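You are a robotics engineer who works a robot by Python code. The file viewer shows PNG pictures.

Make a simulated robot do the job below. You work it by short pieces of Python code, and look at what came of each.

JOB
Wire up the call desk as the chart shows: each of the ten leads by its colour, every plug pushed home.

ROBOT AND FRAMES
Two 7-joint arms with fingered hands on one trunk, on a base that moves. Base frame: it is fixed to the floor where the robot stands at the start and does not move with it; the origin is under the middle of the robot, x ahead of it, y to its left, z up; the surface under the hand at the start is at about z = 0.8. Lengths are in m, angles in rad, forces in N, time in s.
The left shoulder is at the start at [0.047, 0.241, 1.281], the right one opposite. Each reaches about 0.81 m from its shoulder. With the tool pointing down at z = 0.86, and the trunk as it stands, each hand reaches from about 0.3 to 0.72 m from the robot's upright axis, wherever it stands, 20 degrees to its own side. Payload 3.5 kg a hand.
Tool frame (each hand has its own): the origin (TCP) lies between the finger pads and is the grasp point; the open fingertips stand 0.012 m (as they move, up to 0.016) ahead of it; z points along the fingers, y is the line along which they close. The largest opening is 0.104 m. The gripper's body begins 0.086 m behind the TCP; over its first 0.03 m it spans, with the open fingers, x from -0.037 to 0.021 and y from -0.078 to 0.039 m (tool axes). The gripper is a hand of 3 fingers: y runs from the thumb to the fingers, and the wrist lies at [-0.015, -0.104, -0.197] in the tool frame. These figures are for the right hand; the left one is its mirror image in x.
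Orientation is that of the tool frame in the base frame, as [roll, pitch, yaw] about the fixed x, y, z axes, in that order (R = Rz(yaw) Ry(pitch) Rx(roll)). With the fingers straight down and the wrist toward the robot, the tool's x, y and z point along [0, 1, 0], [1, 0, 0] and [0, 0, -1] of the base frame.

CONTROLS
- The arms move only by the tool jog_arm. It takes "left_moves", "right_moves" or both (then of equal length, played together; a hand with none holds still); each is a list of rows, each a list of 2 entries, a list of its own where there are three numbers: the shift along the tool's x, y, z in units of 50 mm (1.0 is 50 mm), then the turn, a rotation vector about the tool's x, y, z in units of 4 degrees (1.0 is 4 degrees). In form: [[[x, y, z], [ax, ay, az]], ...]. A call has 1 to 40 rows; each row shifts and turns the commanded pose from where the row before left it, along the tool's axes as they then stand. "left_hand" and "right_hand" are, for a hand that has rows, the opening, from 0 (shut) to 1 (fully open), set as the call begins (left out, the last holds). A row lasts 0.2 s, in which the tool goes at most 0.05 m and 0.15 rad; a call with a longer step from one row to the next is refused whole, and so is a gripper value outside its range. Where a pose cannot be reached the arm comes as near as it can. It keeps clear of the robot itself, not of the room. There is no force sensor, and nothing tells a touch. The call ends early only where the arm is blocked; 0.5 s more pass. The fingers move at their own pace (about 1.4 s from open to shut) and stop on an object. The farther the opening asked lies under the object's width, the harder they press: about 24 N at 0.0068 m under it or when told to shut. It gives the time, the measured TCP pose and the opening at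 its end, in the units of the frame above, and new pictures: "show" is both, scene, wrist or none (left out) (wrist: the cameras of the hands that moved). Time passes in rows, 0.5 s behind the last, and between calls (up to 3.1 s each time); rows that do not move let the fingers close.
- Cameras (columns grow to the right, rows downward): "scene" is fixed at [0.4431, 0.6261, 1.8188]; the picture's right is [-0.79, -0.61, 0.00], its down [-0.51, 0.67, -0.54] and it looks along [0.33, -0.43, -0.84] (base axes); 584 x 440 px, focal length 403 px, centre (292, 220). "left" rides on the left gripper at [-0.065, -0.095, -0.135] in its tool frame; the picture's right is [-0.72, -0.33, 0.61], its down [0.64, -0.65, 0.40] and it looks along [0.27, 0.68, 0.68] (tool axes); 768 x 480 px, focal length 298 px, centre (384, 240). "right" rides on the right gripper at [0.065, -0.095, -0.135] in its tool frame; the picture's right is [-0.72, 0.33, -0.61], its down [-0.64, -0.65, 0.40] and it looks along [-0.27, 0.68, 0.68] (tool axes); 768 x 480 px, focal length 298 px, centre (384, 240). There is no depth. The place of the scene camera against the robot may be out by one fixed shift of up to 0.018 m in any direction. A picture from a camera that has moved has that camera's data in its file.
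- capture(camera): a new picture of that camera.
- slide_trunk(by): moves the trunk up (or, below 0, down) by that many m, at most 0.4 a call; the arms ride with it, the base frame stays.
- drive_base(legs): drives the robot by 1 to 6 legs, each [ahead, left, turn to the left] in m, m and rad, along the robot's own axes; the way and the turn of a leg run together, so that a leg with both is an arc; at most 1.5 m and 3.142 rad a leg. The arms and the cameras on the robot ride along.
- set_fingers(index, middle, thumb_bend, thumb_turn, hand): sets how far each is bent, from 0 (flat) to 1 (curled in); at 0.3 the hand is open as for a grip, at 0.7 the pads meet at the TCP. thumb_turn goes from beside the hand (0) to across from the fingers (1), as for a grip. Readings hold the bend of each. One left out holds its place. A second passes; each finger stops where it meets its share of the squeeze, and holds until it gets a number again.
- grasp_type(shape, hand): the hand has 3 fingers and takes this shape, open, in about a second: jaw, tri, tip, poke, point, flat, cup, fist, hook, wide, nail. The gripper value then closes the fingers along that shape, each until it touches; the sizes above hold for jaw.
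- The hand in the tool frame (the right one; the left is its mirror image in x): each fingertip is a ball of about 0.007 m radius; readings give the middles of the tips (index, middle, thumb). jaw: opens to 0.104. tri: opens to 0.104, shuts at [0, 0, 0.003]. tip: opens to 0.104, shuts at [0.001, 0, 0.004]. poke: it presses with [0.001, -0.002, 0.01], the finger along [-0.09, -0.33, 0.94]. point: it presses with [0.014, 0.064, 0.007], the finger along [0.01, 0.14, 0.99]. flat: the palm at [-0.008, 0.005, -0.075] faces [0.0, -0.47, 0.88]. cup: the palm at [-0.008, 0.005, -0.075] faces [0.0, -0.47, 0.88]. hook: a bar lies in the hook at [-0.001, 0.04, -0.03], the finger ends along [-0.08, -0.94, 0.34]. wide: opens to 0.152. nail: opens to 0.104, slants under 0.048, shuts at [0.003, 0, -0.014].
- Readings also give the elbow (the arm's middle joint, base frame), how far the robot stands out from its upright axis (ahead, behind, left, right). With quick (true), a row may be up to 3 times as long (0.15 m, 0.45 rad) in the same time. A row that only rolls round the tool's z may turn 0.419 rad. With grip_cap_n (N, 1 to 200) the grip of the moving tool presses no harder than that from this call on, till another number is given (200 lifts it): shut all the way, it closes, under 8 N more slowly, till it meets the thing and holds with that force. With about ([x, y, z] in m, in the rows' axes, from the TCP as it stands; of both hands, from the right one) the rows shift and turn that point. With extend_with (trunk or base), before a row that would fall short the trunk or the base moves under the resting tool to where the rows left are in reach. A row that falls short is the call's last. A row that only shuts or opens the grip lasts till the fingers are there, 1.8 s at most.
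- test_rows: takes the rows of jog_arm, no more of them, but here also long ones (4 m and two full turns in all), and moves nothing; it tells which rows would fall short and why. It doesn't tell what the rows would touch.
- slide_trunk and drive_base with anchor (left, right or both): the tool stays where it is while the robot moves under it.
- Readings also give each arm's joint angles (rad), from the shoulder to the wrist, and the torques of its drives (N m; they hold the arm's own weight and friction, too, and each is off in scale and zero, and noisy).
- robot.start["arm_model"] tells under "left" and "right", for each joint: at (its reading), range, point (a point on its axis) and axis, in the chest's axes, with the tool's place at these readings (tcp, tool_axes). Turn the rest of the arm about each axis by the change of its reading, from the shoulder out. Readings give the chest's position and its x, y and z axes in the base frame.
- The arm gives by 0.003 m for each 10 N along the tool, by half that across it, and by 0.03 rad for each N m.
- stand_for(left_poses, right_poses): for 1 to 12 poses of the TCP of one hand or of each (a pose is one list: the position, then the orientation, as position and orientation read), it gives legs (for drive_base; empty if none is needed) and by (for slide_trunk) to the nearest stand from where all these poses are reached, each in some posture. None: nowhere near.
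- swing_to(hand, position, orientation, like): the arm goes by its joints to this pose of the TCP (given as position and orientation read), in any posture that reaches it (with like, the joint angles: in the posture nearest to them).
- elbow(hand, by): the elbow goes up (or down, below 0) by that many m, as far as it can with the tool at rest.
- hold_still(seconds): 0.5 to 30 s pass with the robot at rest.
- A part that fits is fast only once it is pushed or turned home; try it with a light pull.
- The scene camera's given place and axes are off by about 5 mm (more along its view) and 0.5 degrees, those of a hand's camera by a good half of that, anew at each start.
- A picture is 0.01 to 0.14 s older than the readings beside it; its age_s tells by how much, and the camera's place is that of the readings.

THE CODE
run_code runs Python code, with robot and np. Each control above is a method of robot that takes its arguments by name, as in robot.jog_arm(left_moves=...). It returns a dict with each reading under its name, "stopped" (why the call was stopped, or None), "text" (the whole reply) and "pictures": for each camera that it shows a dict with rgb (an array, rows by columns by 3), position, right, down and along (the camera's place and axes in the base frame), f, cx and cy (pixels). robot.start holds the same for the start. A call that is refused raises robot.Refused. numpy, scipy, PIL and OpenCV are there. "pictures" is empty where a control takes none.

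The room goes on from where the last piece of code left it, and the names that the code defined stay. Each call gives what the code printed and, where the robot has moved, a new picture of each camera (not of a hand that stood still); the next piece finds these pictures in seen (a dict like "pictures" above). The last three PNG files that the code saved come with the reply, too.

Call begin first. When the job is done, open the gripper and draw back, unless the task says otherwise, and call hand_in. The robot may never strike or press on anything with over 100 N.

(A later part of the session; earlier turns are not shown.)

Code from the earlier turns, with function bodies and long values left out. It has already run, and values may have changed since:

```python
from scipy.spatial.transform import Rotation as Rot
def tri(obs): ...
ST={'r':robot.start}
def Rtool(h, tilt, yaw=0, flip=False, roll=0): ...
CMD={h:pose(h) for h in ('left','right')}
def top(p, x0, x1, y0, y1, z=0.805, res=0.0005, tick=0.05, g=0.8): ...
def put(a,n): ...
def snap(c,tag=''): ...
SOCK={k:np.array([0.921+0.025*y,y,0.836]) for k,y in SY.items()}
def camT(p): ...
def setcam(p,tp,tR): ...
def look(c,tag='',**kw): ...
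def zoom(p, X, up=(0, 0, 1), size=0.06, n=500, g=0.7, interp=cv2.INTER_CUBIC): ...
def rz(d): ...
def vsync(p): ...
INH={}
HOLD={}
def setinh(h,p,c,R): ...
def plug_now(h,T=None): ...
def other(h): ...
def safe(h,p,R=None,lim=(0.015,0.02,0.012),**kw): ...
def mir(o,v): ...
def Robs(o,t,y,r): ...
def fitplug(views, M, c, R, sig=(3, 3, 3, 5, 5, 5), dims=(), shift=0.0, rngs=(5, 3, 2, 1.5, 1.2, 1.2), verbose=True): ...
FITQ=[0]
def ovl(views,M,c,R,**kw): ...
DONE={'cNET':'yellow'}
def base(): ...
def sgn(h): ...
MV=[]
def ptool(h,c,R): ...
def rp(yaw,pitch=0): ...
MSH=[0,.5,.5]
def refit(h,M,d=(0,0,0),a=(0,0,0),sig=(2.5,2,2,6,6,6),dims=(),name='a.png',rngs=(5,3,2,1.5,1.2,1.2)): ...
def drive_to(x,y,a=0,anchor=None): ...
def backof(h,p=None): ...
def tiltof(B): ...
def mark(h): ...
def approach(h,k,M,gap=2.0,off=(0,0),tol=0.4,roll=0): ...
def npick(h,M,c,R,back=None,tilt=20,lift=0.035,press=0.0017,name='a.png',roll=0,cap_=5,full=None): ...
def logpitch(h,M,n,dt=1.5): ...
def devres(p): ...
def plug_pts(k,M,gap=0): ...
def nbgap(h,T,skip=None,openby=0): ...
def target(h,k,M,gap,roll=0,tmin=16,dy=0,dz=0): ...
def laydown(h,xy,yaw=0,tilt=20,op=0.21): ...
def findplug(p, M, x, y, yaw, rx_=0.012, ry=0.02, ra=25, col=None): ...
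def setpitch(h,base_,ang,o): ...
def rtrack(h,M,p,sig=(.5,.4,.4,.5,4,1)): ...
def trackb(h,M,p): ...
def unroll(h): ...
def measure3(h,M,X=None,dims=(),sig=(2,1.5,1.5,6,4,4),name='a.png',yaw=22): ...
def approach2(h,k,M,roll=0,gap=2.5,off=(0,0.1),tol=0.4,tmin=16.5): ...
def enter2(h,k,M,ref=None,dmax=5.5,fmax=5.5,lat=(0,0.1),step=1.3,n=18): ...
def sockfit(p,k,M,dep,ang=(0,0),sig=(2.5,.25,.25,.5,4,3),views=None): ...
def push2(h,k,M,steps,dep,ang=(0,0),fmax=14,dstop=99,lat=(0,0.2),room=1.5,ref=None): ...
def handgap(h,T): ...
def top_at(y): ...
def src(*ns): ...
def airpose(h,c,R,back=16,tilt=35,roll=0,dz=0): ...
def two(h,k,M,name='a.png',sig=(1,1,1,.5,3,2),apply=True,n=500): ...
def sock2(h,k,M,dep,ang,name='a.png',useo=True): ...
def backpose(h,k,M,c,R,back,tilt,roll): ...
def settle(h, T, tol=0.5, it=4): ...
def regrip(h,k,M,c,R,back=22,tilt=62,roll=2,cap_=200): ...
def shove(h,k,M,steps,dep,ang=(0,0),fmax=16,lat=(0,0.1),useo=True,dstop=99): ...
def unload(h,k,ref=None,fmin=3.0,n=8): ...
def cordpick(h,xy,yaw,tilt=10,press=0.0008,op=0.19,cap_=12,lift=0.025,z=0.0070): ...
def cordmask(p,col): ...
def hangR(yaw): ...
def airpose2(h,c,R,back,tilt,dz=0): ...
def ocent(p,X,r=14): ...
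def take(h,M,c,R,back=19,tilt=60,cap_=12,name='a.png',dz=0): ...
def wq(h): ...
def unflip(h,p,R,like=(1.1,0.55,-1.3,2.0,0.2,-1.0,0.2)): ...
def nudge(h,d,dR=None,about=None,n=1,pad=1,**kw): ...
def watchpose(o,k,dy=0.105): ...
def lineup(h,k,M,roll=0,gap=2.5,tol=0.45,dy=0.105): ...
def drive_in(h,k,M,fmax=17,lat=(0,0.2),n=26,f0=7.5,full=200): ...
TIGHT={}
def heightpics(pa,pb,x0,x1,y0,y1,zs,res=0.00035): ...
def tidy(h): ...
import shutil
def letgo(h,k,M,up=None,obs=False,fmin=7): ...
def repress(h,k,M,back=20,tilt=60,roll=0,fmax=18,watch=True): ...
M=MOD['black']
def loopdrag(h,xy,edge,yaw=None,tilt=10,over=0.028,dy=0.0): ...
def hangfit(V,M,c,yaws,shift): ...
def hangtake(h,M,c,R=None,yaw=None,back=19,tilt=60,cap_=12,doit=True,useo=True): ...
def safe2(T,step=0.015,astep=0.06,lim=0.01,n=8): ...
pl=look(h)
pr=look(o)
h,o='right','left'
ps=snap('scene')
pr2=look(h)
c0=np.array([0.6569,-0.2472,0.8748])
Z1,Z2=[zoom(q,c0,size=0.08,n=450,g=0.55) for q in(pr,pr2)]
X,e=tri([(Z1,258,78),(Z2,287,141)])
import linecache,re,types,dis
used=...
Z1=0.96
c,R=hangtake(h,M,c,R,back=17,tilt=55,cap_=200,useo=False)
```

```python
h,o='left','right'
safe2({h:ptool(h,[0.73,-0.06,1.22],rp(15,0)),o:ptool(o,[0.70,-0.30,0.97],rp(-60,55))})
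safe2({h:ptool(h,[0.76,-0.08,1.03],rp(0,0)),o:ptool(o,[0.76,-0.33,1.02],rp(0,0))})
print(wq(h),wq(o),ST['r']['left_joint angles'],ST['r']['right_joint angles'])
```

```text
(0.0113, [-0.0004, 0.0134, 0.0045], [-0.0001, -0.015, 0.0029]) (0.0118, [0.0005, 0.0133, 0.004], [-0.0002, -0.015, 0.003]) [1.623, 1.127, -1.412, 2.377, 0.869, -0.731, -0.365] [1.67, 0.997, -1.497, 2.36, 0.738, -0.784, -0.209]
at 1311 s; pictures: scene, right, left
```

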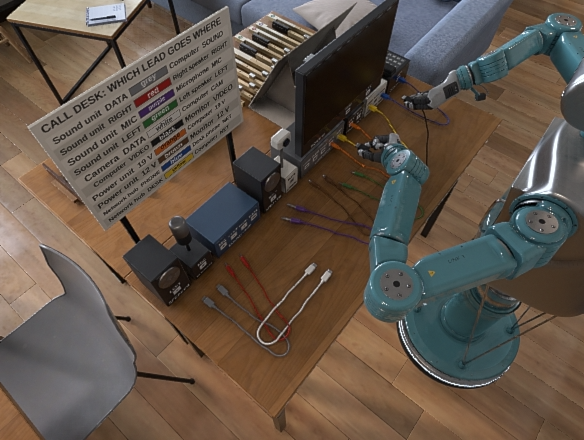

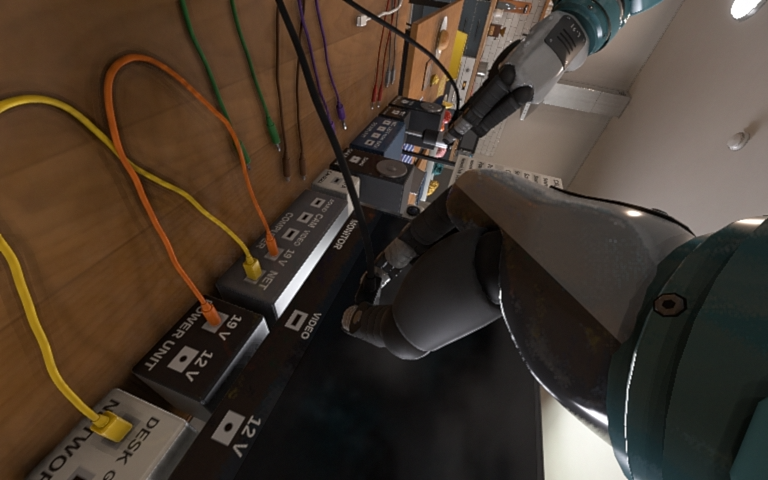

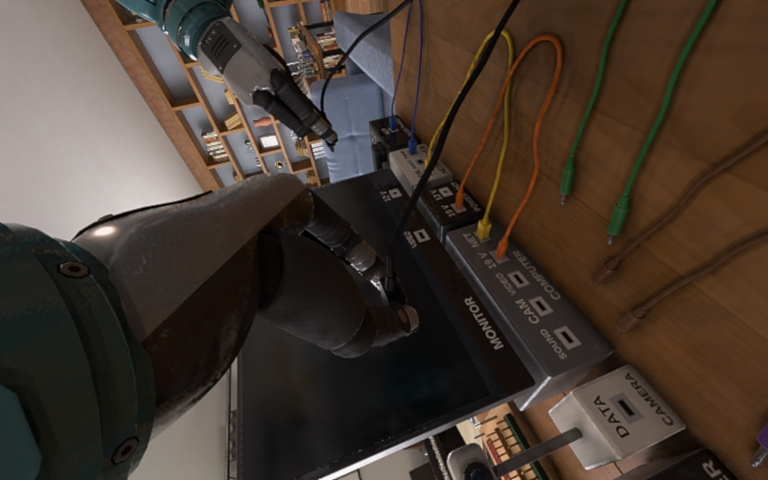

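```python
def measure4(h,M,X,sig=(2.5,2,2,8,8,8),name='a.png',dims=(),yaw=8):
    o=other(h);s=sgn(o);X=np.array(X)
    if M['t']!='box':unroll(h)
    oT=(X+mir(o,[0.07,0.14,0.04]),Robs(o,45,-10,-10))
    safe2({h:ptool(h,X,rz(s*yaw)),o:oT},lim=0.008);nudge(h,[0,0,0],pad=0)
    ph=look(h)
    if ph['nk']>=8:vsync(ph)
    X=plug_now(h)[0]
    safe(o,X+mir(o,[0.095,0.04,0.02]),Robs(o,45,-10,-10),lim=(0.012,0.018,0.006),step=0.015)
    safe(o,X+mir(o,[0.105,0.005,-0.005]),Robs(o,48,-10,-8),pad=2,lim=(0.010,0.018,0.006),step=0.015);v1=look(o);v1['other']=ph['tool']
    safe(o,X+mir(o,[0.10,-0.048,0.035]),Robs(o,32,-15,0),pad=2,lim=(0.010,0.018,0.006),step=0.015);v2=look(o);v2['other']=ph['tool']
    ph2=snap(h);ph2['raw']=camT(ph2);setcam(ph2,*ph['tool']);ph2['other']=v2['tool'];ph2['nk']=ph['nk']
    V=[ph2,v1,v2];print('nk',[p['nk'] for p in V]);MV[:]=V
    MSH[:]=[0]+[0.45 if (p['nk']>=8 and ph['nk']>=8) else 0.9 for p in V[1:]]
    safe(o,X+mir(o,[0.09,0.04,0.05]),Robs(o,42,-12,0),lim=(0.010,0.018,0.006),step=0.015)
    safe(o,*oT,lim=(0.010,0.018,0.006),step=0.015)
    return refit(h,M,sig=sig,dims=dims,name=name)
m,c,R=measure4(h,M,[0.755,-0.17,0.92]);print(wq(h),wq(o),tiltof(INH[h][1]),backof(h))
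```

```text
nk [32, 39, 39]
fit c [ 0.7544 -0.169   0.9206] rpy [-9.6 -0.5 -7. ] n 549 q 0.36 sd [0.4 0.4 0.2 0.5 0.4 0.5] {} sh [0.  0.2 0.2]
in hand (roll,pitch,yaw vs tilt 35): [-9.3 19.7  1.1] [ 9.5 -1.5 17.1]
(0.0116, [-0.0004, 0.0134, 0.0045], [0.0004, -0.0152, 0.0033]) (0.0119, [0.0002, 0.0133, 0.0041], [-0.0002, -0.0146, 0.0034]) 54.71154418903644 16.276047026976123
at 1324 s; pictures: scene, right, left, a.png
```

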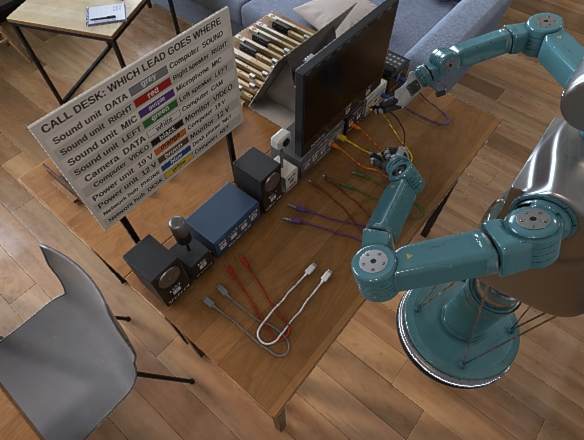

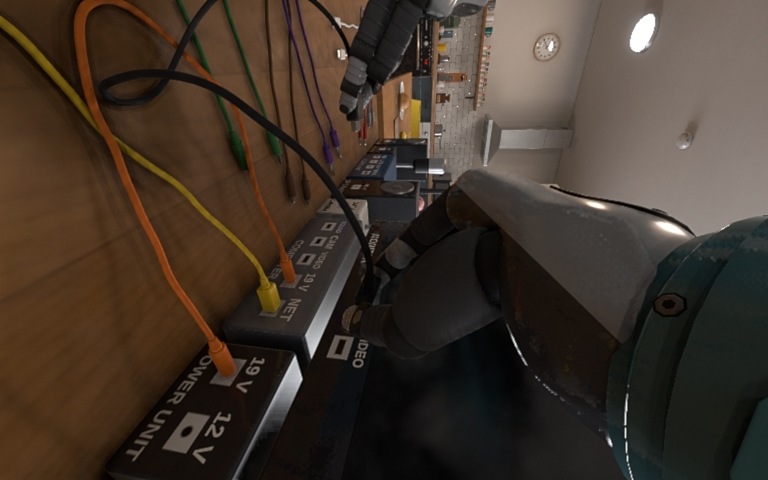

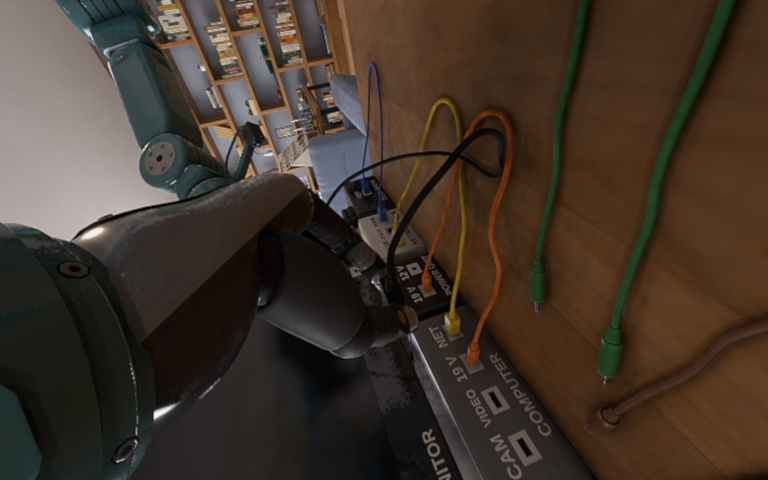

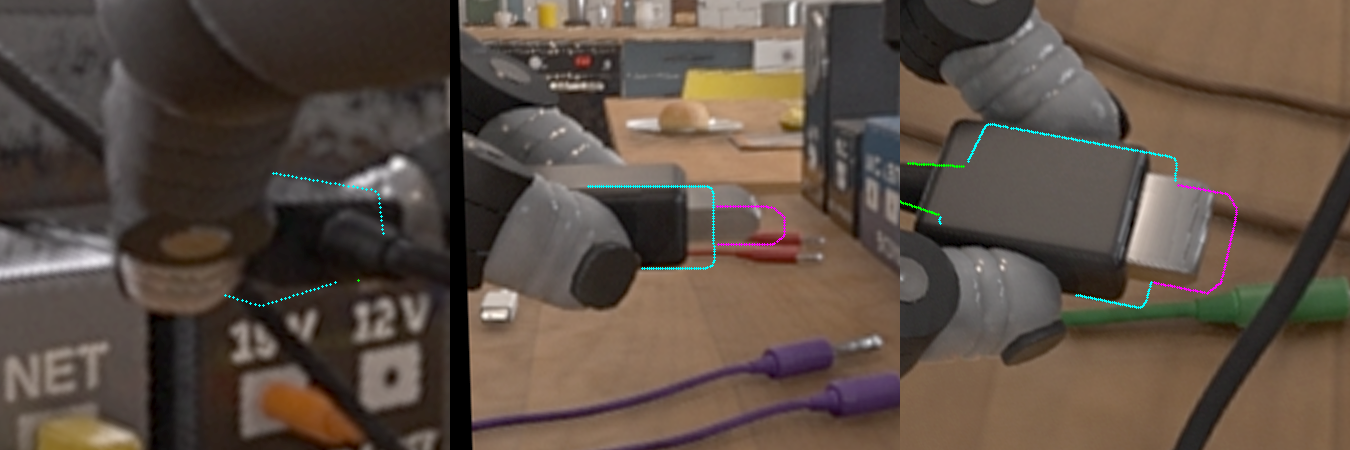

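```python
import time
def refit_ms(h,M,name='a.png',sig=(2.5,2,2,8,8,8),good=0.58,dims=()):
    V=MV;c0,R0=plug_now(h,V[0]['tool']);best=None;t0=time.time()
    rolls=(0,12,-12) if M['t']=='box' else (0,)
    for dx,dz,pt in((0,0,0),(-3.5,1.5,0),(-3.5,0,0),(3.5,0,0),(0,0,-9),(0,0,9),(-3.5,-1.5,0),(-3.5,0,-9),(-3.5,0,9),(-6.5,0,0)):
        for rl in rolls:
            dR=R0@Rot.from_euler('xyz',[rl,pt,0],degrees=True).as_matrix()@R0.T;piv=c0-R0[:,0]*0.017
            c=piv+dR@(c0-piv)+R0@[dx*1e-3,0,dz*1e-3]
            m,c,R=fitplug(V,M,c,dR@R0,sig=sig,shift=MSH,verbose=False,rngs=(6,4,3,2,1.5,1.2))
            if best is None or FITQ[0]>best[0]:best=(FITQ[0],c,R)
            if best[0]>good:break
        if best[0]>good:break
    setinh(h,V[0],best[1],best[2]);print('starts %.1f s'%(time.time()-t0))
    return refit(h,M,sig=sig,name=name,rngs=(3,2,1.5,1.2),dims=dims)
m,c,R=refit_ms(h,M);print(tiltof(INH[h][1]),backof(h))
```

```text
starts 0.9 s
fit c [ 0.751  -0.1685  0.9205] rpy [-7.6  1.  -4.5] n 546 q 0.61 sd [0.3 0.3 0.2 0.4 0.4 0.3] {} sh [0.  0.3 0.6]
in hand (roll,pitch,yaw vs tilt 35): [-6.4 21.2  3.9] [ 7.4 -1.6 14.3]
56.219211513109805 12.79857498593609
at 1324 s; pictures: a.png
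```

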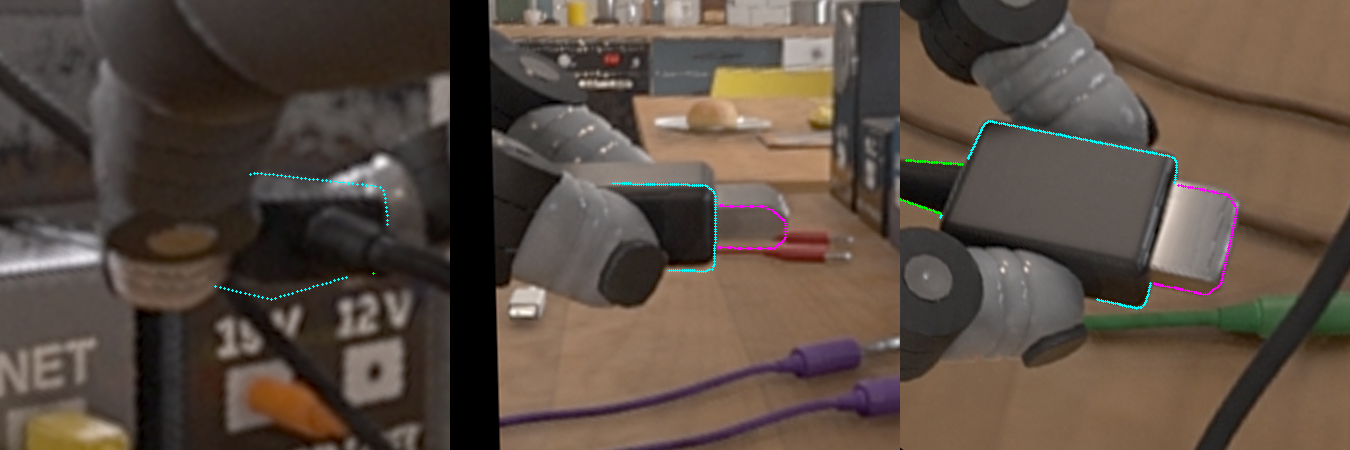

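```python
m,c,R=refit(h,M,d=(0,0,1.3),a=(9,0,0),rngs=(2.5,2,1.5,1.2));print(tiltof(INH[h][1]),backof(h))
```

```text
fit c [ 0.7511 -0.1686  0.9218] rpy [ 1.9 -1.  -5.6] n 574 q 0.69 sd [0.3 0.3 0.1 0.4 0.3 0.2] {} sh [0.  0.4 0.4]
in hand (roll,pitch,yaw vs tilt 35): [ 2.7 19.2  2.7] [ 8.5 -1.5 13.7]
54.2408084568752 12.917035165388342
at 1324 s; pictures: a.png
```

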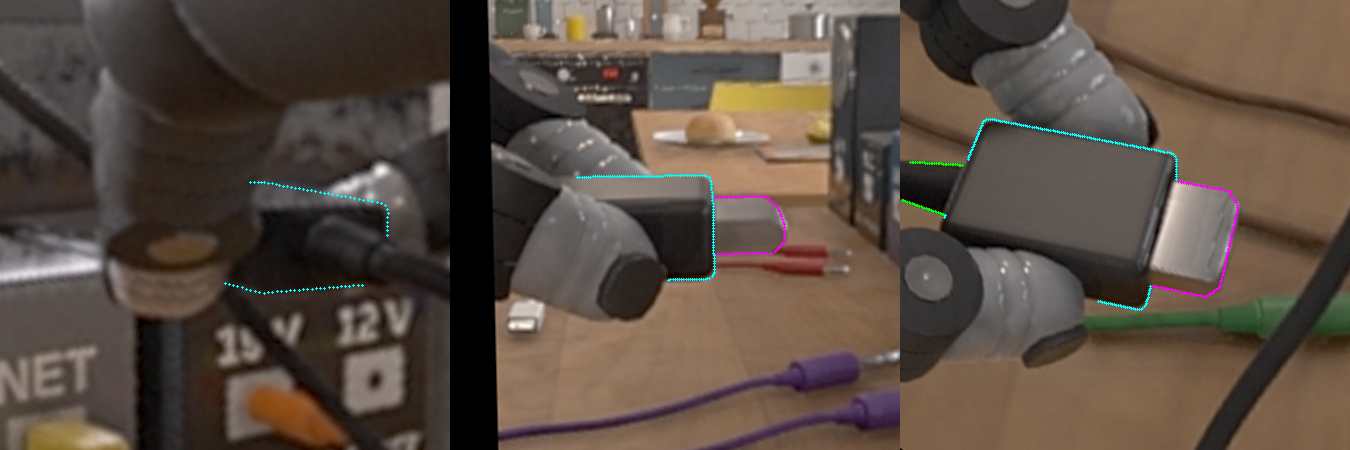

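```python
k='cVIDEO'
def watchpose(o,k,dy=0.105):
    if o in HOLD:return SOCK[k]+mir(o,[-0.078,dy+0.01,0.07]),Robs(o,50,-20,-15)
    return SOCK[k]+mir(o,[-0.072,dy,0.065]),Robs(o,50,-25,-20)
p,po=lineup(h,k,M,roll=0)
```

```text
at home: neighbours {'cNET': 45.7, 'c19': 7.7} face 4.5 desk 30.5
q [1.405, 0.576, -1.681, 1.471, 0.641, -0.19, -0.417] slip [-0.28  0.27]
  servo [-2.94  0.03 -0.96] [0.2 0. ] 25 sd 0.07 
  servo [-2.89 -0.18  0.39] [0.3 0. ] 24 sd 0.07 
two: tip [-3.04 -0.2   0.82] [-0.5 -1. ] q 0.53 was [-2.87 -0.15  0.39] w 0.0116
at 1332 s; pictures: scene, right, left, a.png
```

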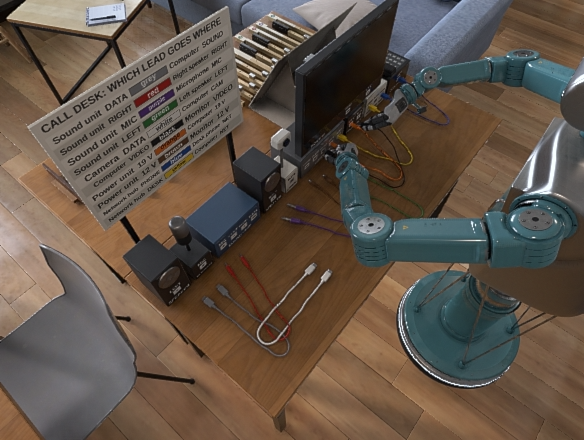

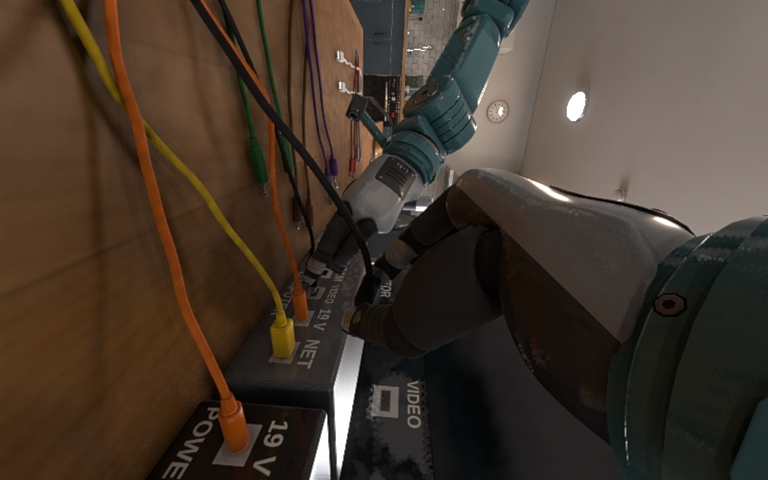

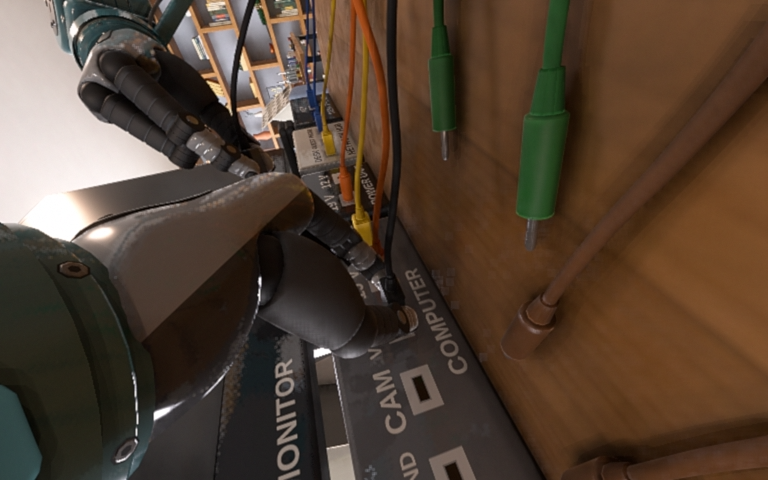

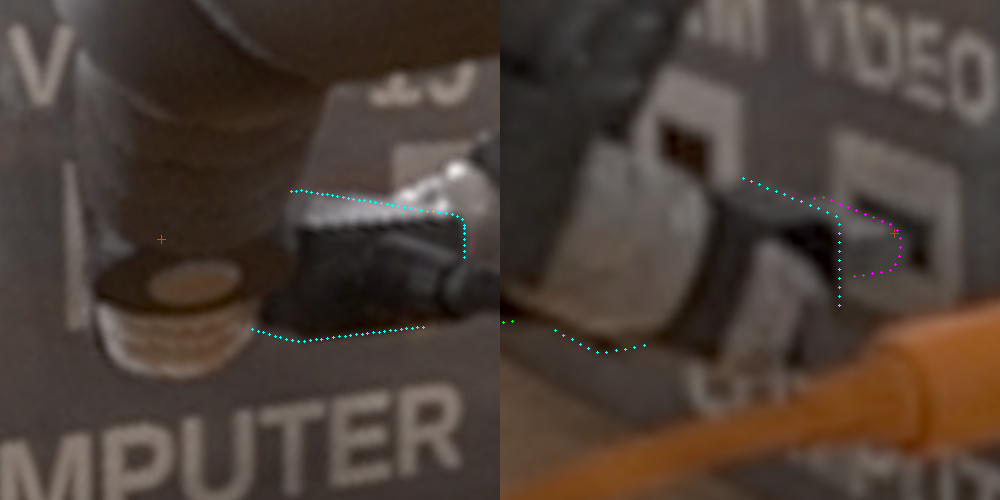

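```python
TIGHT[h]=False
res=drive_in(h,k,M,fmax=18,lat=(0,0.0));print(res)
p,dp,an,q,c,R=sock2(h,k,M,min(res[1][0],M['l']),(0,0));print(dp,an,q)
```

```text
tool [-1.2 -0.  -0.6] F [ 2.5 -1.7 -1.3] w 0.0116 x -0.0004 0.0004 span 28.6 24
tool [ 0.1 -0.2  0.5] F [ 2.7 -1.6 -0.7] w 0.0116 x -0.0004 0.0004 span 28.6 25
tool [0.5 0.1 0.6] F [ 2.7 -1.1 -0.7] w 0.0116 x -0.0004 0.0004 span 28.6 25
tool [1.6 0.3 0.3] F [ 5.4 -1.7 -1.5] w 0.0117 x -0.0008 0.0004 span 27.9 25
tool [ 2.4  0.3 -0.3] F [ 6.  -1.8 -1.4] w 0.0117 x -0.0008 0.0004 span 27.9 25
tool [ 2.9 -0.1 -0.6] F [ 6.7 -2.1 -1.1] w 0.0117 x -0.0008 -0.0004 span 27.6 24
tool [ 4.3 -0.1 -0.1] F [ 9.5 -2.6 -1.3] w 0.0116 x -0.0008 -0.0004 span 27.6 24
tool [ 5.3 -0.3  0.4] F [11.1 -2.7 -0.6] w 0.0118 x -0.0008 -0.0004 span 27.6 25
tool [ 6.3 -0.5 -0.3] F [12.9 -3.  -0.3] w 0.012 x -0.0008 -0.0004 span 27.6 24
tool [10.2 -0.3  0.1] F [13.5 -3.7 -1.7] w 0.012 x -0.0008 -0.0005 span 28.5 24
tool [10.6 -0.3 -0. ] F [16.2 -2.7 -2.7] w 0.012 x -0.0008 -0.0015 span 27.4 25
tool [11.1 -0.5  0. ] F [18.4 -3.6 -2.1] w 0.0121 x -0.0004 -0.0013 span 27.1 24
('force', array([11.0534, -0.4604,  0.0121]), array([18.4284, -3.5537, -2.0652]))
9.020731125122088 [ 0.0391 -0.3556] 0.39514460410014957
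at 1342 s; pictures: scene, left, a.png
```

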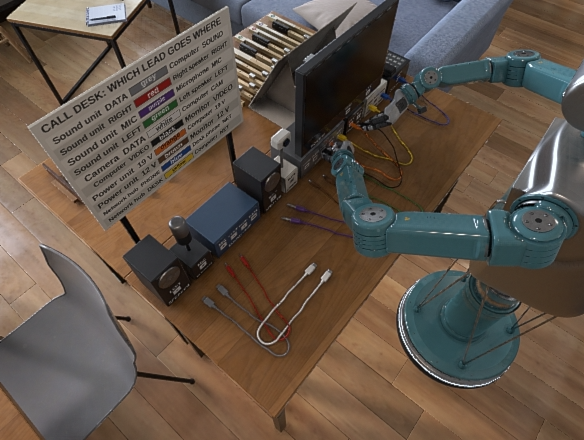

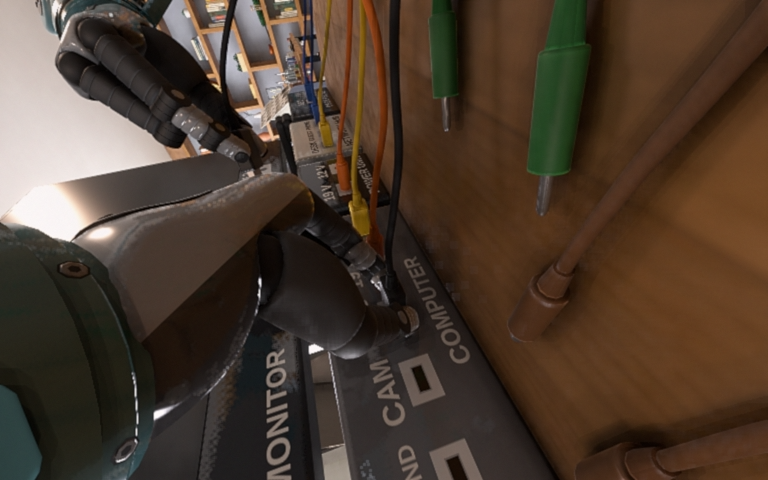

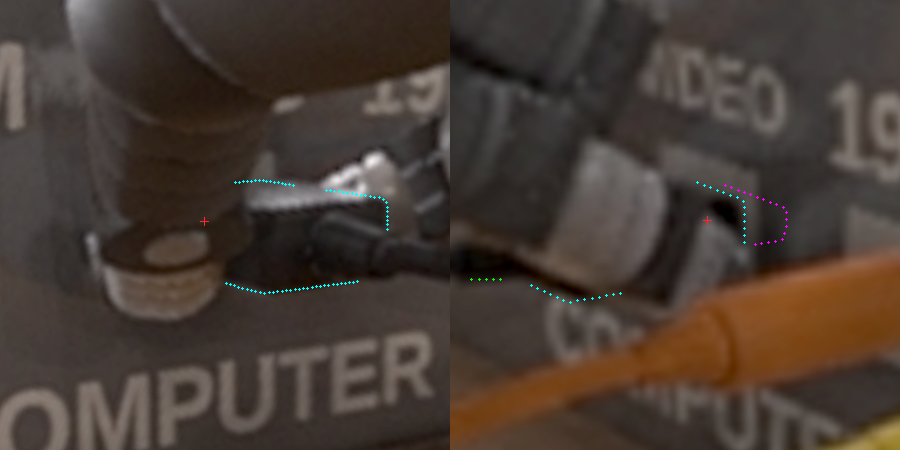

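```python
g=letgo(h,k,M);DONE[k]='black';shutil.copy('a.png','b.png')
def refit_ms(h,M,name='a.png',sig=(2.5,2,2,8,8,8),good=0.67,dims=()):
    V=MV;c0,R0=plug_now(h,V[0]['tool']);best=None;t0=time.time()
    rolls=(0,9,-9) if M['t']=='box' else (0,)
    for dx,dz,pt in((0,0,0),(-3.5,1,0),(3.5,0,0),(-3.5,-1,0),(0,0,-9),(0,0,9),(0,2,0),(0,-2,0),(-3.5,0,-9),(-3.5,0,9),(3.5,0,-9),(3.5,0,9),(-6.5,0,0)):
        for rl in rolls:
            dR=R0@Rot.from_euler('xyz',[rl,pt,0],degrees=True).as_matrix()@R0.T;piv=c0-R0[:,0]*0.017
            c=piv+dR@(c0-piv)+R0@[dx*1e-3,0,dz*1e-3]
            m,c,R=fitplug(V,M,c,dR@R0,sig=sig,shift=MSH,verbose=False,rngs=(5,3,2,1.5,1.2))
            if best is None or FITQ[0]>best[0]:best=(FITQ[0],c,R)
            if best[0]>good:break
        if best[0]>good:break
    setinh(h,V[0],best[1],best[2]);print('starts %.1f s'%(time.time()-t0))
    return refit(h,M,sig=sig,name=name,rngs=(2,1.5,1.2),dims=dims)
def measure4(h,M,X,sig=(2.5,2,2,8,8,8),name='a.png',dims=(),yaw=8):
    o=other(h);s=sgn(o);X=np.array(X);free=o not in HOLD
    if M['t']!='box':unroll(h)
    oT=(X+mir(o,[0.07,0.14,0.04]),Robs(o,45,-10,-10))
    safe2({h:ptool(h,X,rz(s*yaw)),o:oT},lim=0.008);nudge(h,[0,0,0],pad=0)
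    ph=look(h)
    if ph['nk']>=8:vsync(ph)
    X=plug_now(h)[0]
    safe(o,X+mir(o,[0.095,0.04,0.03]),Robs(o,45,-10,-10),lim=(0.012,0.018,0.006),step=0.015)
    safe(o,X+mir(o,[0.105,0.0,0.005]),Robs(o,45,-10,-9),pad=2,lim=(0.010,0.018,0.006),step=0.015);v1=look(o);v1['other']=ph['tool']
    T2=(X+mir(o,[0.10,-0.075,0.025]),Robs(o,27,-20,5)) if free else (X+mir(o,[0.10,-0.052,0.035]),Robs(o,31,-15,0))
    safe(o,*T2,pad=2,lim=(0.010,0.018,0.006),step=0.015);v2=look(o);v2['other']=ph['tool']
    ph2=snap(h);ph2['raw']=camT(ph2);setcam(ph2,*ph['tool']);ph2['other']=v2['tool'];ph2['nk']=ph['nk']
    V=[ph2,v1,v2];print('nk',[p['nk'] for p in V]);MV[:]=V
    MSH[:]=[0]+[0.45 if (p['nk']>=8 and ph['nk']>=8) else 0.9 for p in V[1:]]
    safe(o,X+mir(o,[0.09,0.04,0.05]),Robs(o,42,-12,0),lim=(0.010,0.018,0.006),step=0.015)
    safe(o,*oT,lim=(0.010,0.018,0.006),step=0.015)
    r=refit_ms(h,M,sig=sig,dims=dims,name=name);print(wq(h),'tilt %.1f back %.1f'%(tiltof(INH[h][1]),backof(h)));return r
safe(h,[0.83,-0.11,0.95],Robs(h,45,-10,-10))
h,o='right','left'
m,c,R=measure4(h,M,[0.76,-0.28,0.92])
```

```text
unload [18.4 -3.6 -2.1]
  unload [10.8 -0.6 -1.6]
  unload [ 8.3 -1.5 -2. ]
cVIDEO tip rel mm (in,left,up) [8.54 0.18 0.12] roll,pitch(down+),yaw [0.6 0.  1.1]
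GAP 0.56 q 0.41 40 25
nk [29, 25, 24]
starts 2.8 s
fit c [ 0.7567 -0.2798  0.9206] rpy [-1.7 -0.3  5.2] n 594 q 0.77 sd [0.3 0.3 0.2 0.4 0.3 0.2] {} sh [0.  0.3 0.3]
in hand (roll,pitch,yaw vs tilt 35): [-2.7 19.5 -3. ] [-8.8 -0.4 14. ]
(0.0115, [-0.0001, 0.0131, 0.0037], [-0.0002, -0.0144, 0.003]) tilt 54.5 back 13.7
at 1360 s; pictures: scene, right, left, b.png, a.png
```

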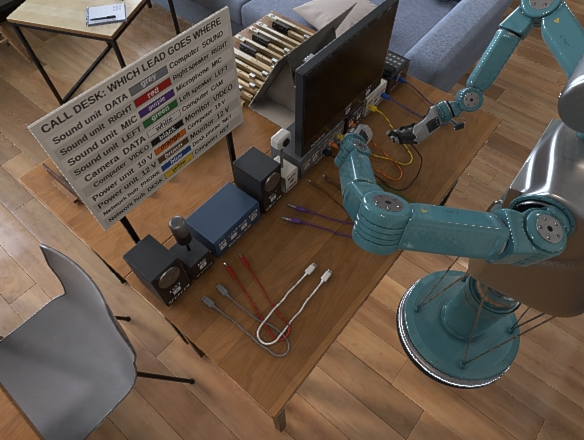

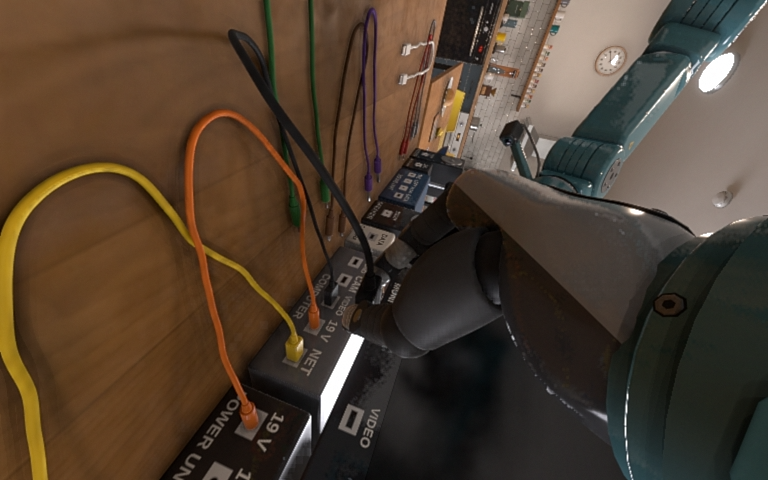

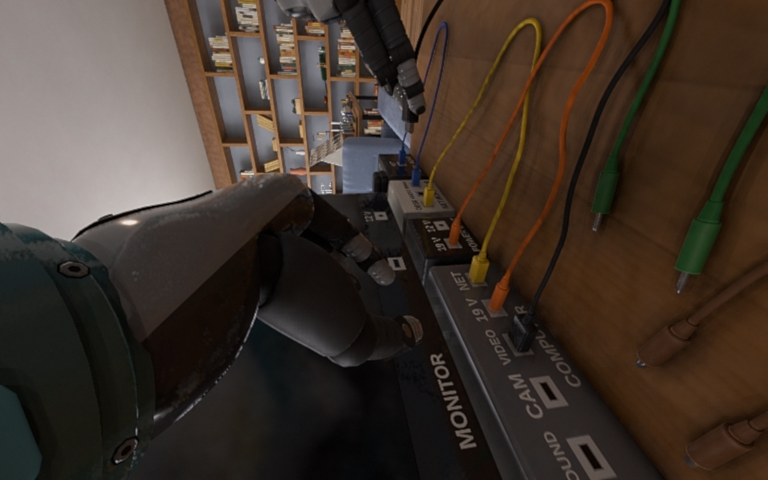

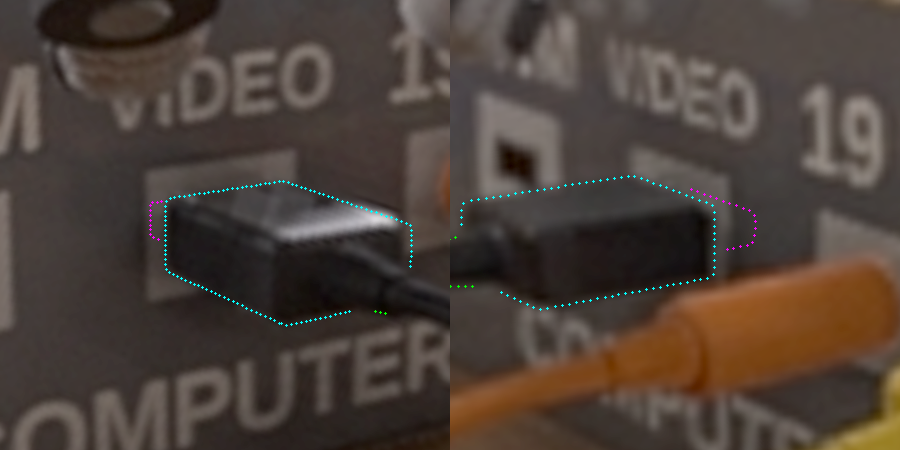

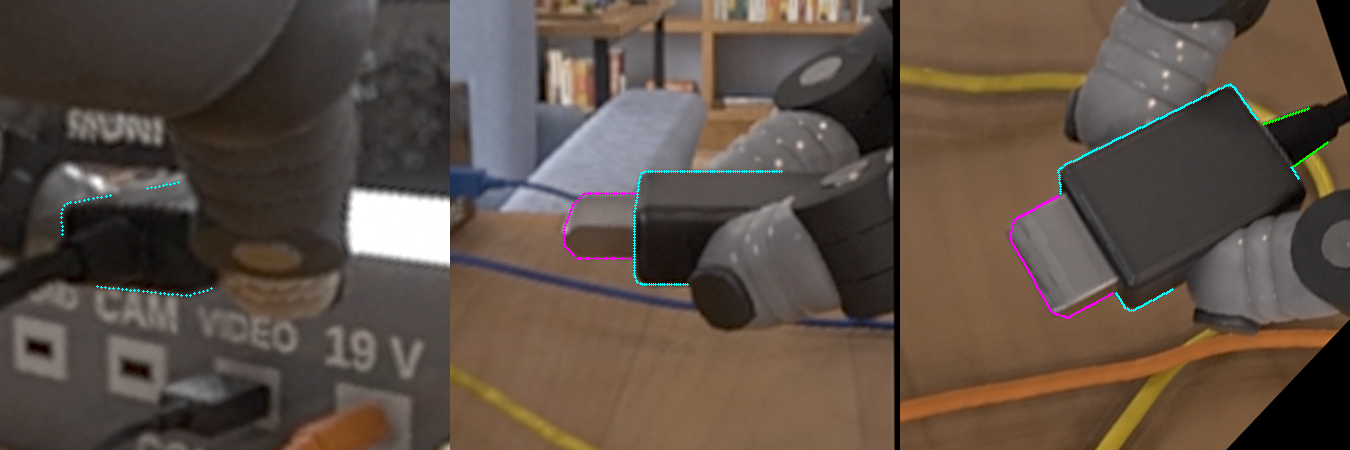

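```python
k='mVIDEO'
p,po=lineup(h,k,M,roll=0)
```

```text
at home: neighbours {'cNET': 69.6, 'p19': 68.9, 'c19': 90.4} face 5.2 desk 112.5
q [2.073, 0.407, -2.395, 1.655, 2.648, 0.286, -1.777] slip [2.94 0.37]
  servo [-2.54 -0.31  0.22] [ 0.4 -0.3] 44 sd 0.11 
two: tip [-2.23 -0.23  0.97] [-1.   0.2] q 0.35 was [-2.5  -0.35  0.2 ] w 0.0115
at 1367 s; pictures: scene, right, left, a.png
```

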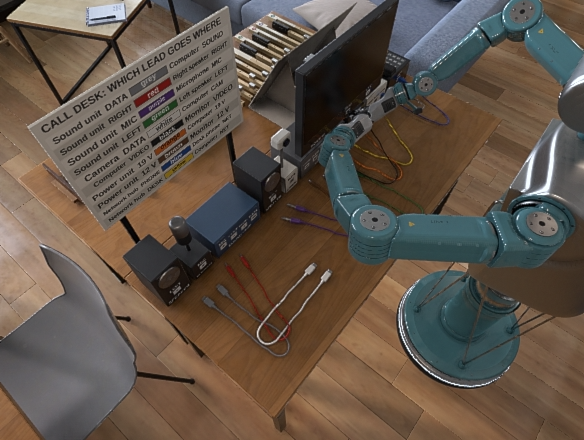

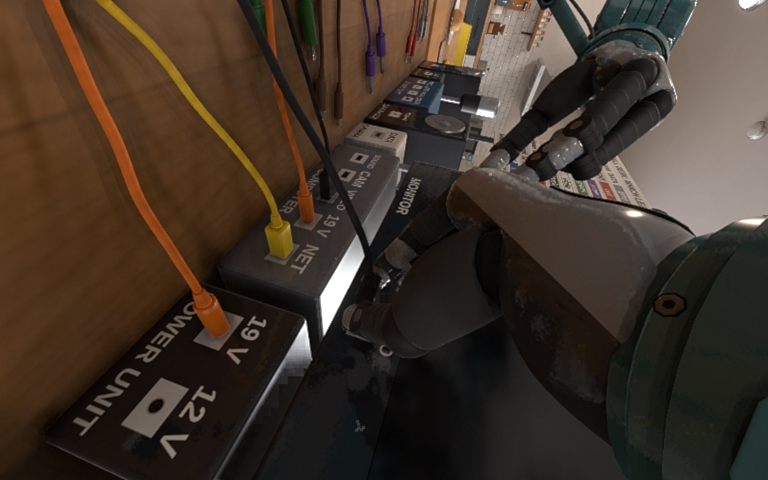

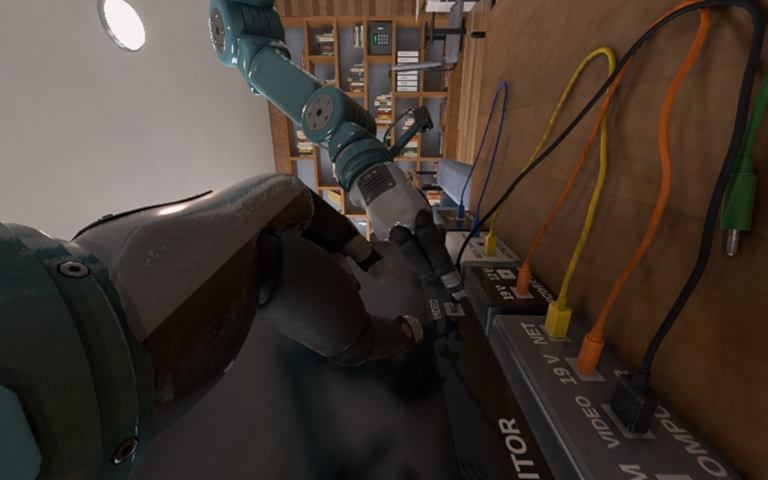

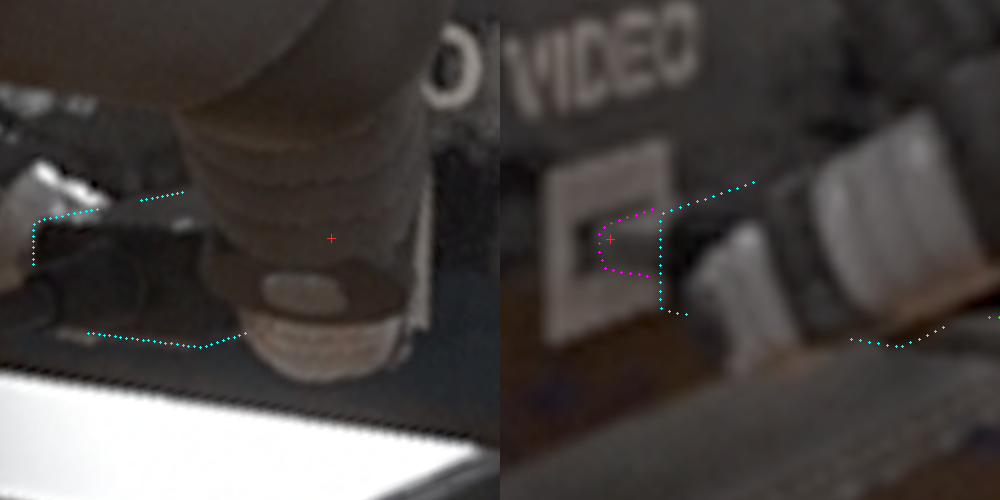

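```python
def finish(h,k,M,col,fmax=18,lat=(0,0.1),**kw):
    TIGHT[h]=False;res=drive_in(h,k,M,fmax=fmax,lat=lat,**kw);print(res[0])
    if res[0]=='force' and res[1][0]>M['l']-0.3:
        g=letgo(h,k,M);DONE[k]=col;return g
    p,dp,an,q,c,R=sock2(h,k,M,max(0,min(res[1][0],M['l'])),(0,0));print('STILL HELD',dp,an,q)
finish(h,k,M,'black',lat=(0,0))
```

```text
tool [-1.1  0.3 -0.4] F [-0.3 -0.4  0.5] w 0.0115 x -0.0001 -0.0002 span 27.5 46
tool [-0.5 -0.5 -0.6] F [ 0.2 -0.3  0.4] w 0.0115 x -0.0001 -0.0002 span 27.5 46
tool [ 1.  -0.5  0.1] F [2.5 0.9 0.9] w 0.0115 x -0.0001 -0.0002 span 27.5 47
tool [ 1.9 -0.1 -0. ] F [4.4 1.3 0.5] w 0.0115 x -0.0001 0.0002 span 28.0 48
tool [ 2.3  0.1 -0.4] F [4.4 1.2 1.1] w 0.0115 x -0.0001 0.0002 span 28.0 47
tool [ 3.1  0.3 -0. ] F [ 7.6  2.7 -0. ] w 0.0116 x -0.0001 0.0002 span 28.0 44
tool [ 3.9  0.2 -0. ] F [8.3 1.2 1. ] w 0.0116 x -0.0001 0.0002 span 26.6 47
tool [ 4.9  0.3 -0. ] F [10.9  0.8  1. ] w 0.0116 x -0.0001 0.0011 span 27.8 46
tool [6.  0.5 0. ] F [12.1  0.4  1.7] w 0.0116 x -0.0001 0.0011 span 27.8 45
tool [ 9.8  0.4 -0.3] F [10.6  0.6  1.5] w 0.0117 x -0.0001 0.0011 span 27.8 46
tool [10.3  0.5  0. ] F [14.9  2.1  0.3] w 0.0121 x 0.001 0.0006 span 27.7 47
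tool [10.7  0.5 -0.1] F [17.1  0.2  0.8] w 0.0124 x 0.001 0.0006 span 27.7 46
tool [11.5  0.6  0. ] F [20.7  1.6 -1.4] w 0.0129 x 0.0009 0.0025 span 26.1 46
force
  unload [20.7  1.6 -1.4]
  unload [13.7  0.6 -0.1]
mVIDEO tip rel mm (in,left,up) [ 8.16 -0.37  0.24] roll,pitch(down+),yaw [ 1.3 -0.3 -0.8]
GAP 0.94 q 0.42 47 18
at 1379 s; pictures: scene, right, a.png
```

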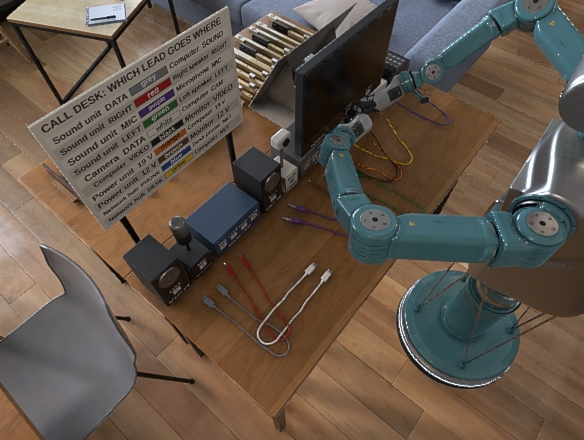

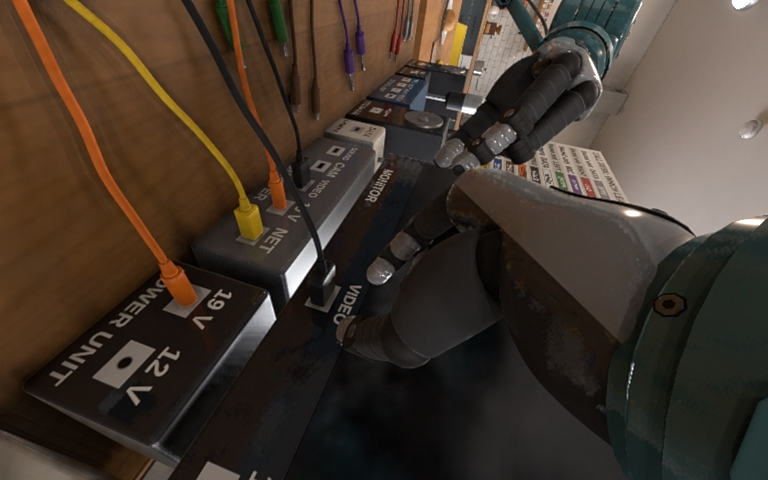

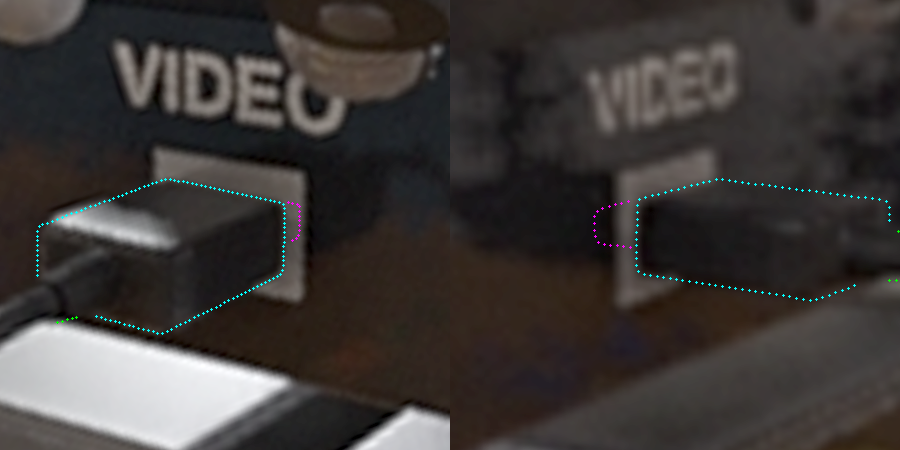

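```python
safe(h,[0.78,-0.40,1.03],Rtool(h,40),lim=(0.004,0.012,0.006))
safe(o,[0.76,-0.04,1.02],Rtool(o,35),lim=(0.004,0.012,0.006))
drive_to(0.12,0.05)
def normal(h,force_=False):
    q=ST['r'][h+'_joint angles'];b=base()
    if force_ or q[5]>0 or abs(q[4])>2.0:
        unflip(h,np.array([b[0]+0.50,b[1]+sgn(h)*0.22,1.02]),Rtool(h,30),like=(0.9,0.7,-0.8,2.2,0.9,-1.2,-0.3))
normal('right');normal('left')
safe(o,[0.68,0.20,0.98],Rtool(o,10,yaw=50),pad=1);safe(h,[0.66,-0.06,0.98],Rtool(h,10,yaw=-50),pad=1)
pl=look('left');pr=look('right');ps=snap('scene');print(pl['nk'],pr['nk'])
put(top(ps,0.95,0.50,0.56,-0.45,res=0.0007),'a.png')
put(top(pr,0.95,0.50,0.56,-0.45,res=0.0007),'b.png')
```

```text
Traceback (most recent call last):
  File "code183", line 2, in <module>
    safe(h,[0.78,-0.40,1.03],Rtool(h,40),lim=(0.004,0.012,0.006))
    ~~~~^^^^^^^^^^^^^^^^^^^^^^^^^^^^^^^^^^^^^^^^^^^^^^^^^^^^^^^^^
  File "code30", line 12, in safe
    return go(h,p,R,**kw)
  File "code21", line 7, in go
    if not ok: raise RuntimeError('no reach: '+t[:600])
               ^^^^^^^^^^^^^^^^^^^^^^^^^^^^^^^^^^^^^^^^
RuntimeError: no reach: right hand would fall short: row 3, 4 (row 3: joint 3, 5 at its end (1 is at the shoulder); short by 0.023 m and 0.035 rad; another posture of the arm reaches the last pose; with extend_with the robot looks for a place from which the rows are in reach)
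right fingertips at the last pose, as now bent (base frame): [[0.782, -0.378, 1.026], [0.755, -0.404, 1.071], [0.782, -0.421, 1.027]]
at 1379 s; pictures: scene
```

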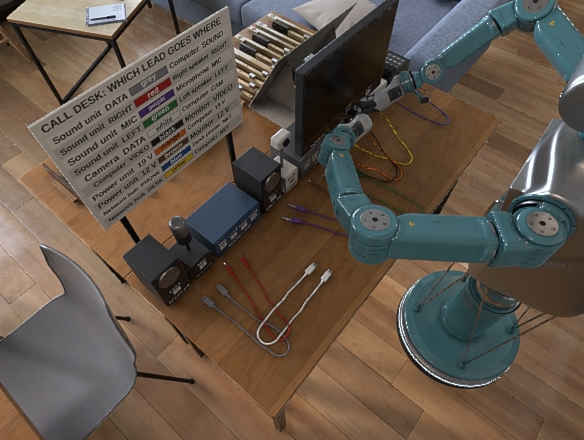

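```python
safe(o,[0.78,-0.06,1.03],Rtool(o,40),lim=(0.004,0.012,0.006))
safe(h,CMD[h][0]+[-0.03,-0.01,0.035],lim=(0.004,0.012,0.006))
drive_to(0.10,-0.22);drive_to(0.10,0.05)
def normal(h,force_=False):
    q=ST['r'][h+'_joint angles'];b=base()
    if force_ or q[5]>0 or abs(q[4])>2.0:
        unflip(h,np.array([b[0]+0.50,b[1]+sgn(h)*0.22,1.02]),Rtool(h,30),like=(0.9,0.7,-0.8,2.2,0.9,-1.2,-0.3))
safe(o,[0.60,0.30,1.03],Rtool(o,30))
normal('right');normal('left')
safe(o,[0.68,0.22,0.98],Rtool(o,10,yaw=50),pad=1);safe(h,[0.66,-0.06,0.98],Rtool(h,10,yaw=-50),pad=1)
pl=look('left');pr=look('right');ps=snap('scene');print(pl['nk'],pr['nk'])
put(top(ps,0.95,0.50,0.56,-0.45,res=0.0007),'a.png')
put(top(pr,0.95,0.50,0.56,-0.45,res=0.0007),'b.png')
```

```text
base [0.0975, -0.2256, -0.001]
base [0.0972, 0.054, 0.005]
[1.054, 0.983, -0.492, 2.086, 1.536, -1.344, -0.866] [-0.0004  0.0005 -0.0002]
[1.049, 0.974, -0.487, 2.07, 1.541, -1.349, -0.885] [ 0.0006 -0.0002 -0.0003]
0 0
at 1401 s; pictures: scene, right, left, a.png, b.png
```

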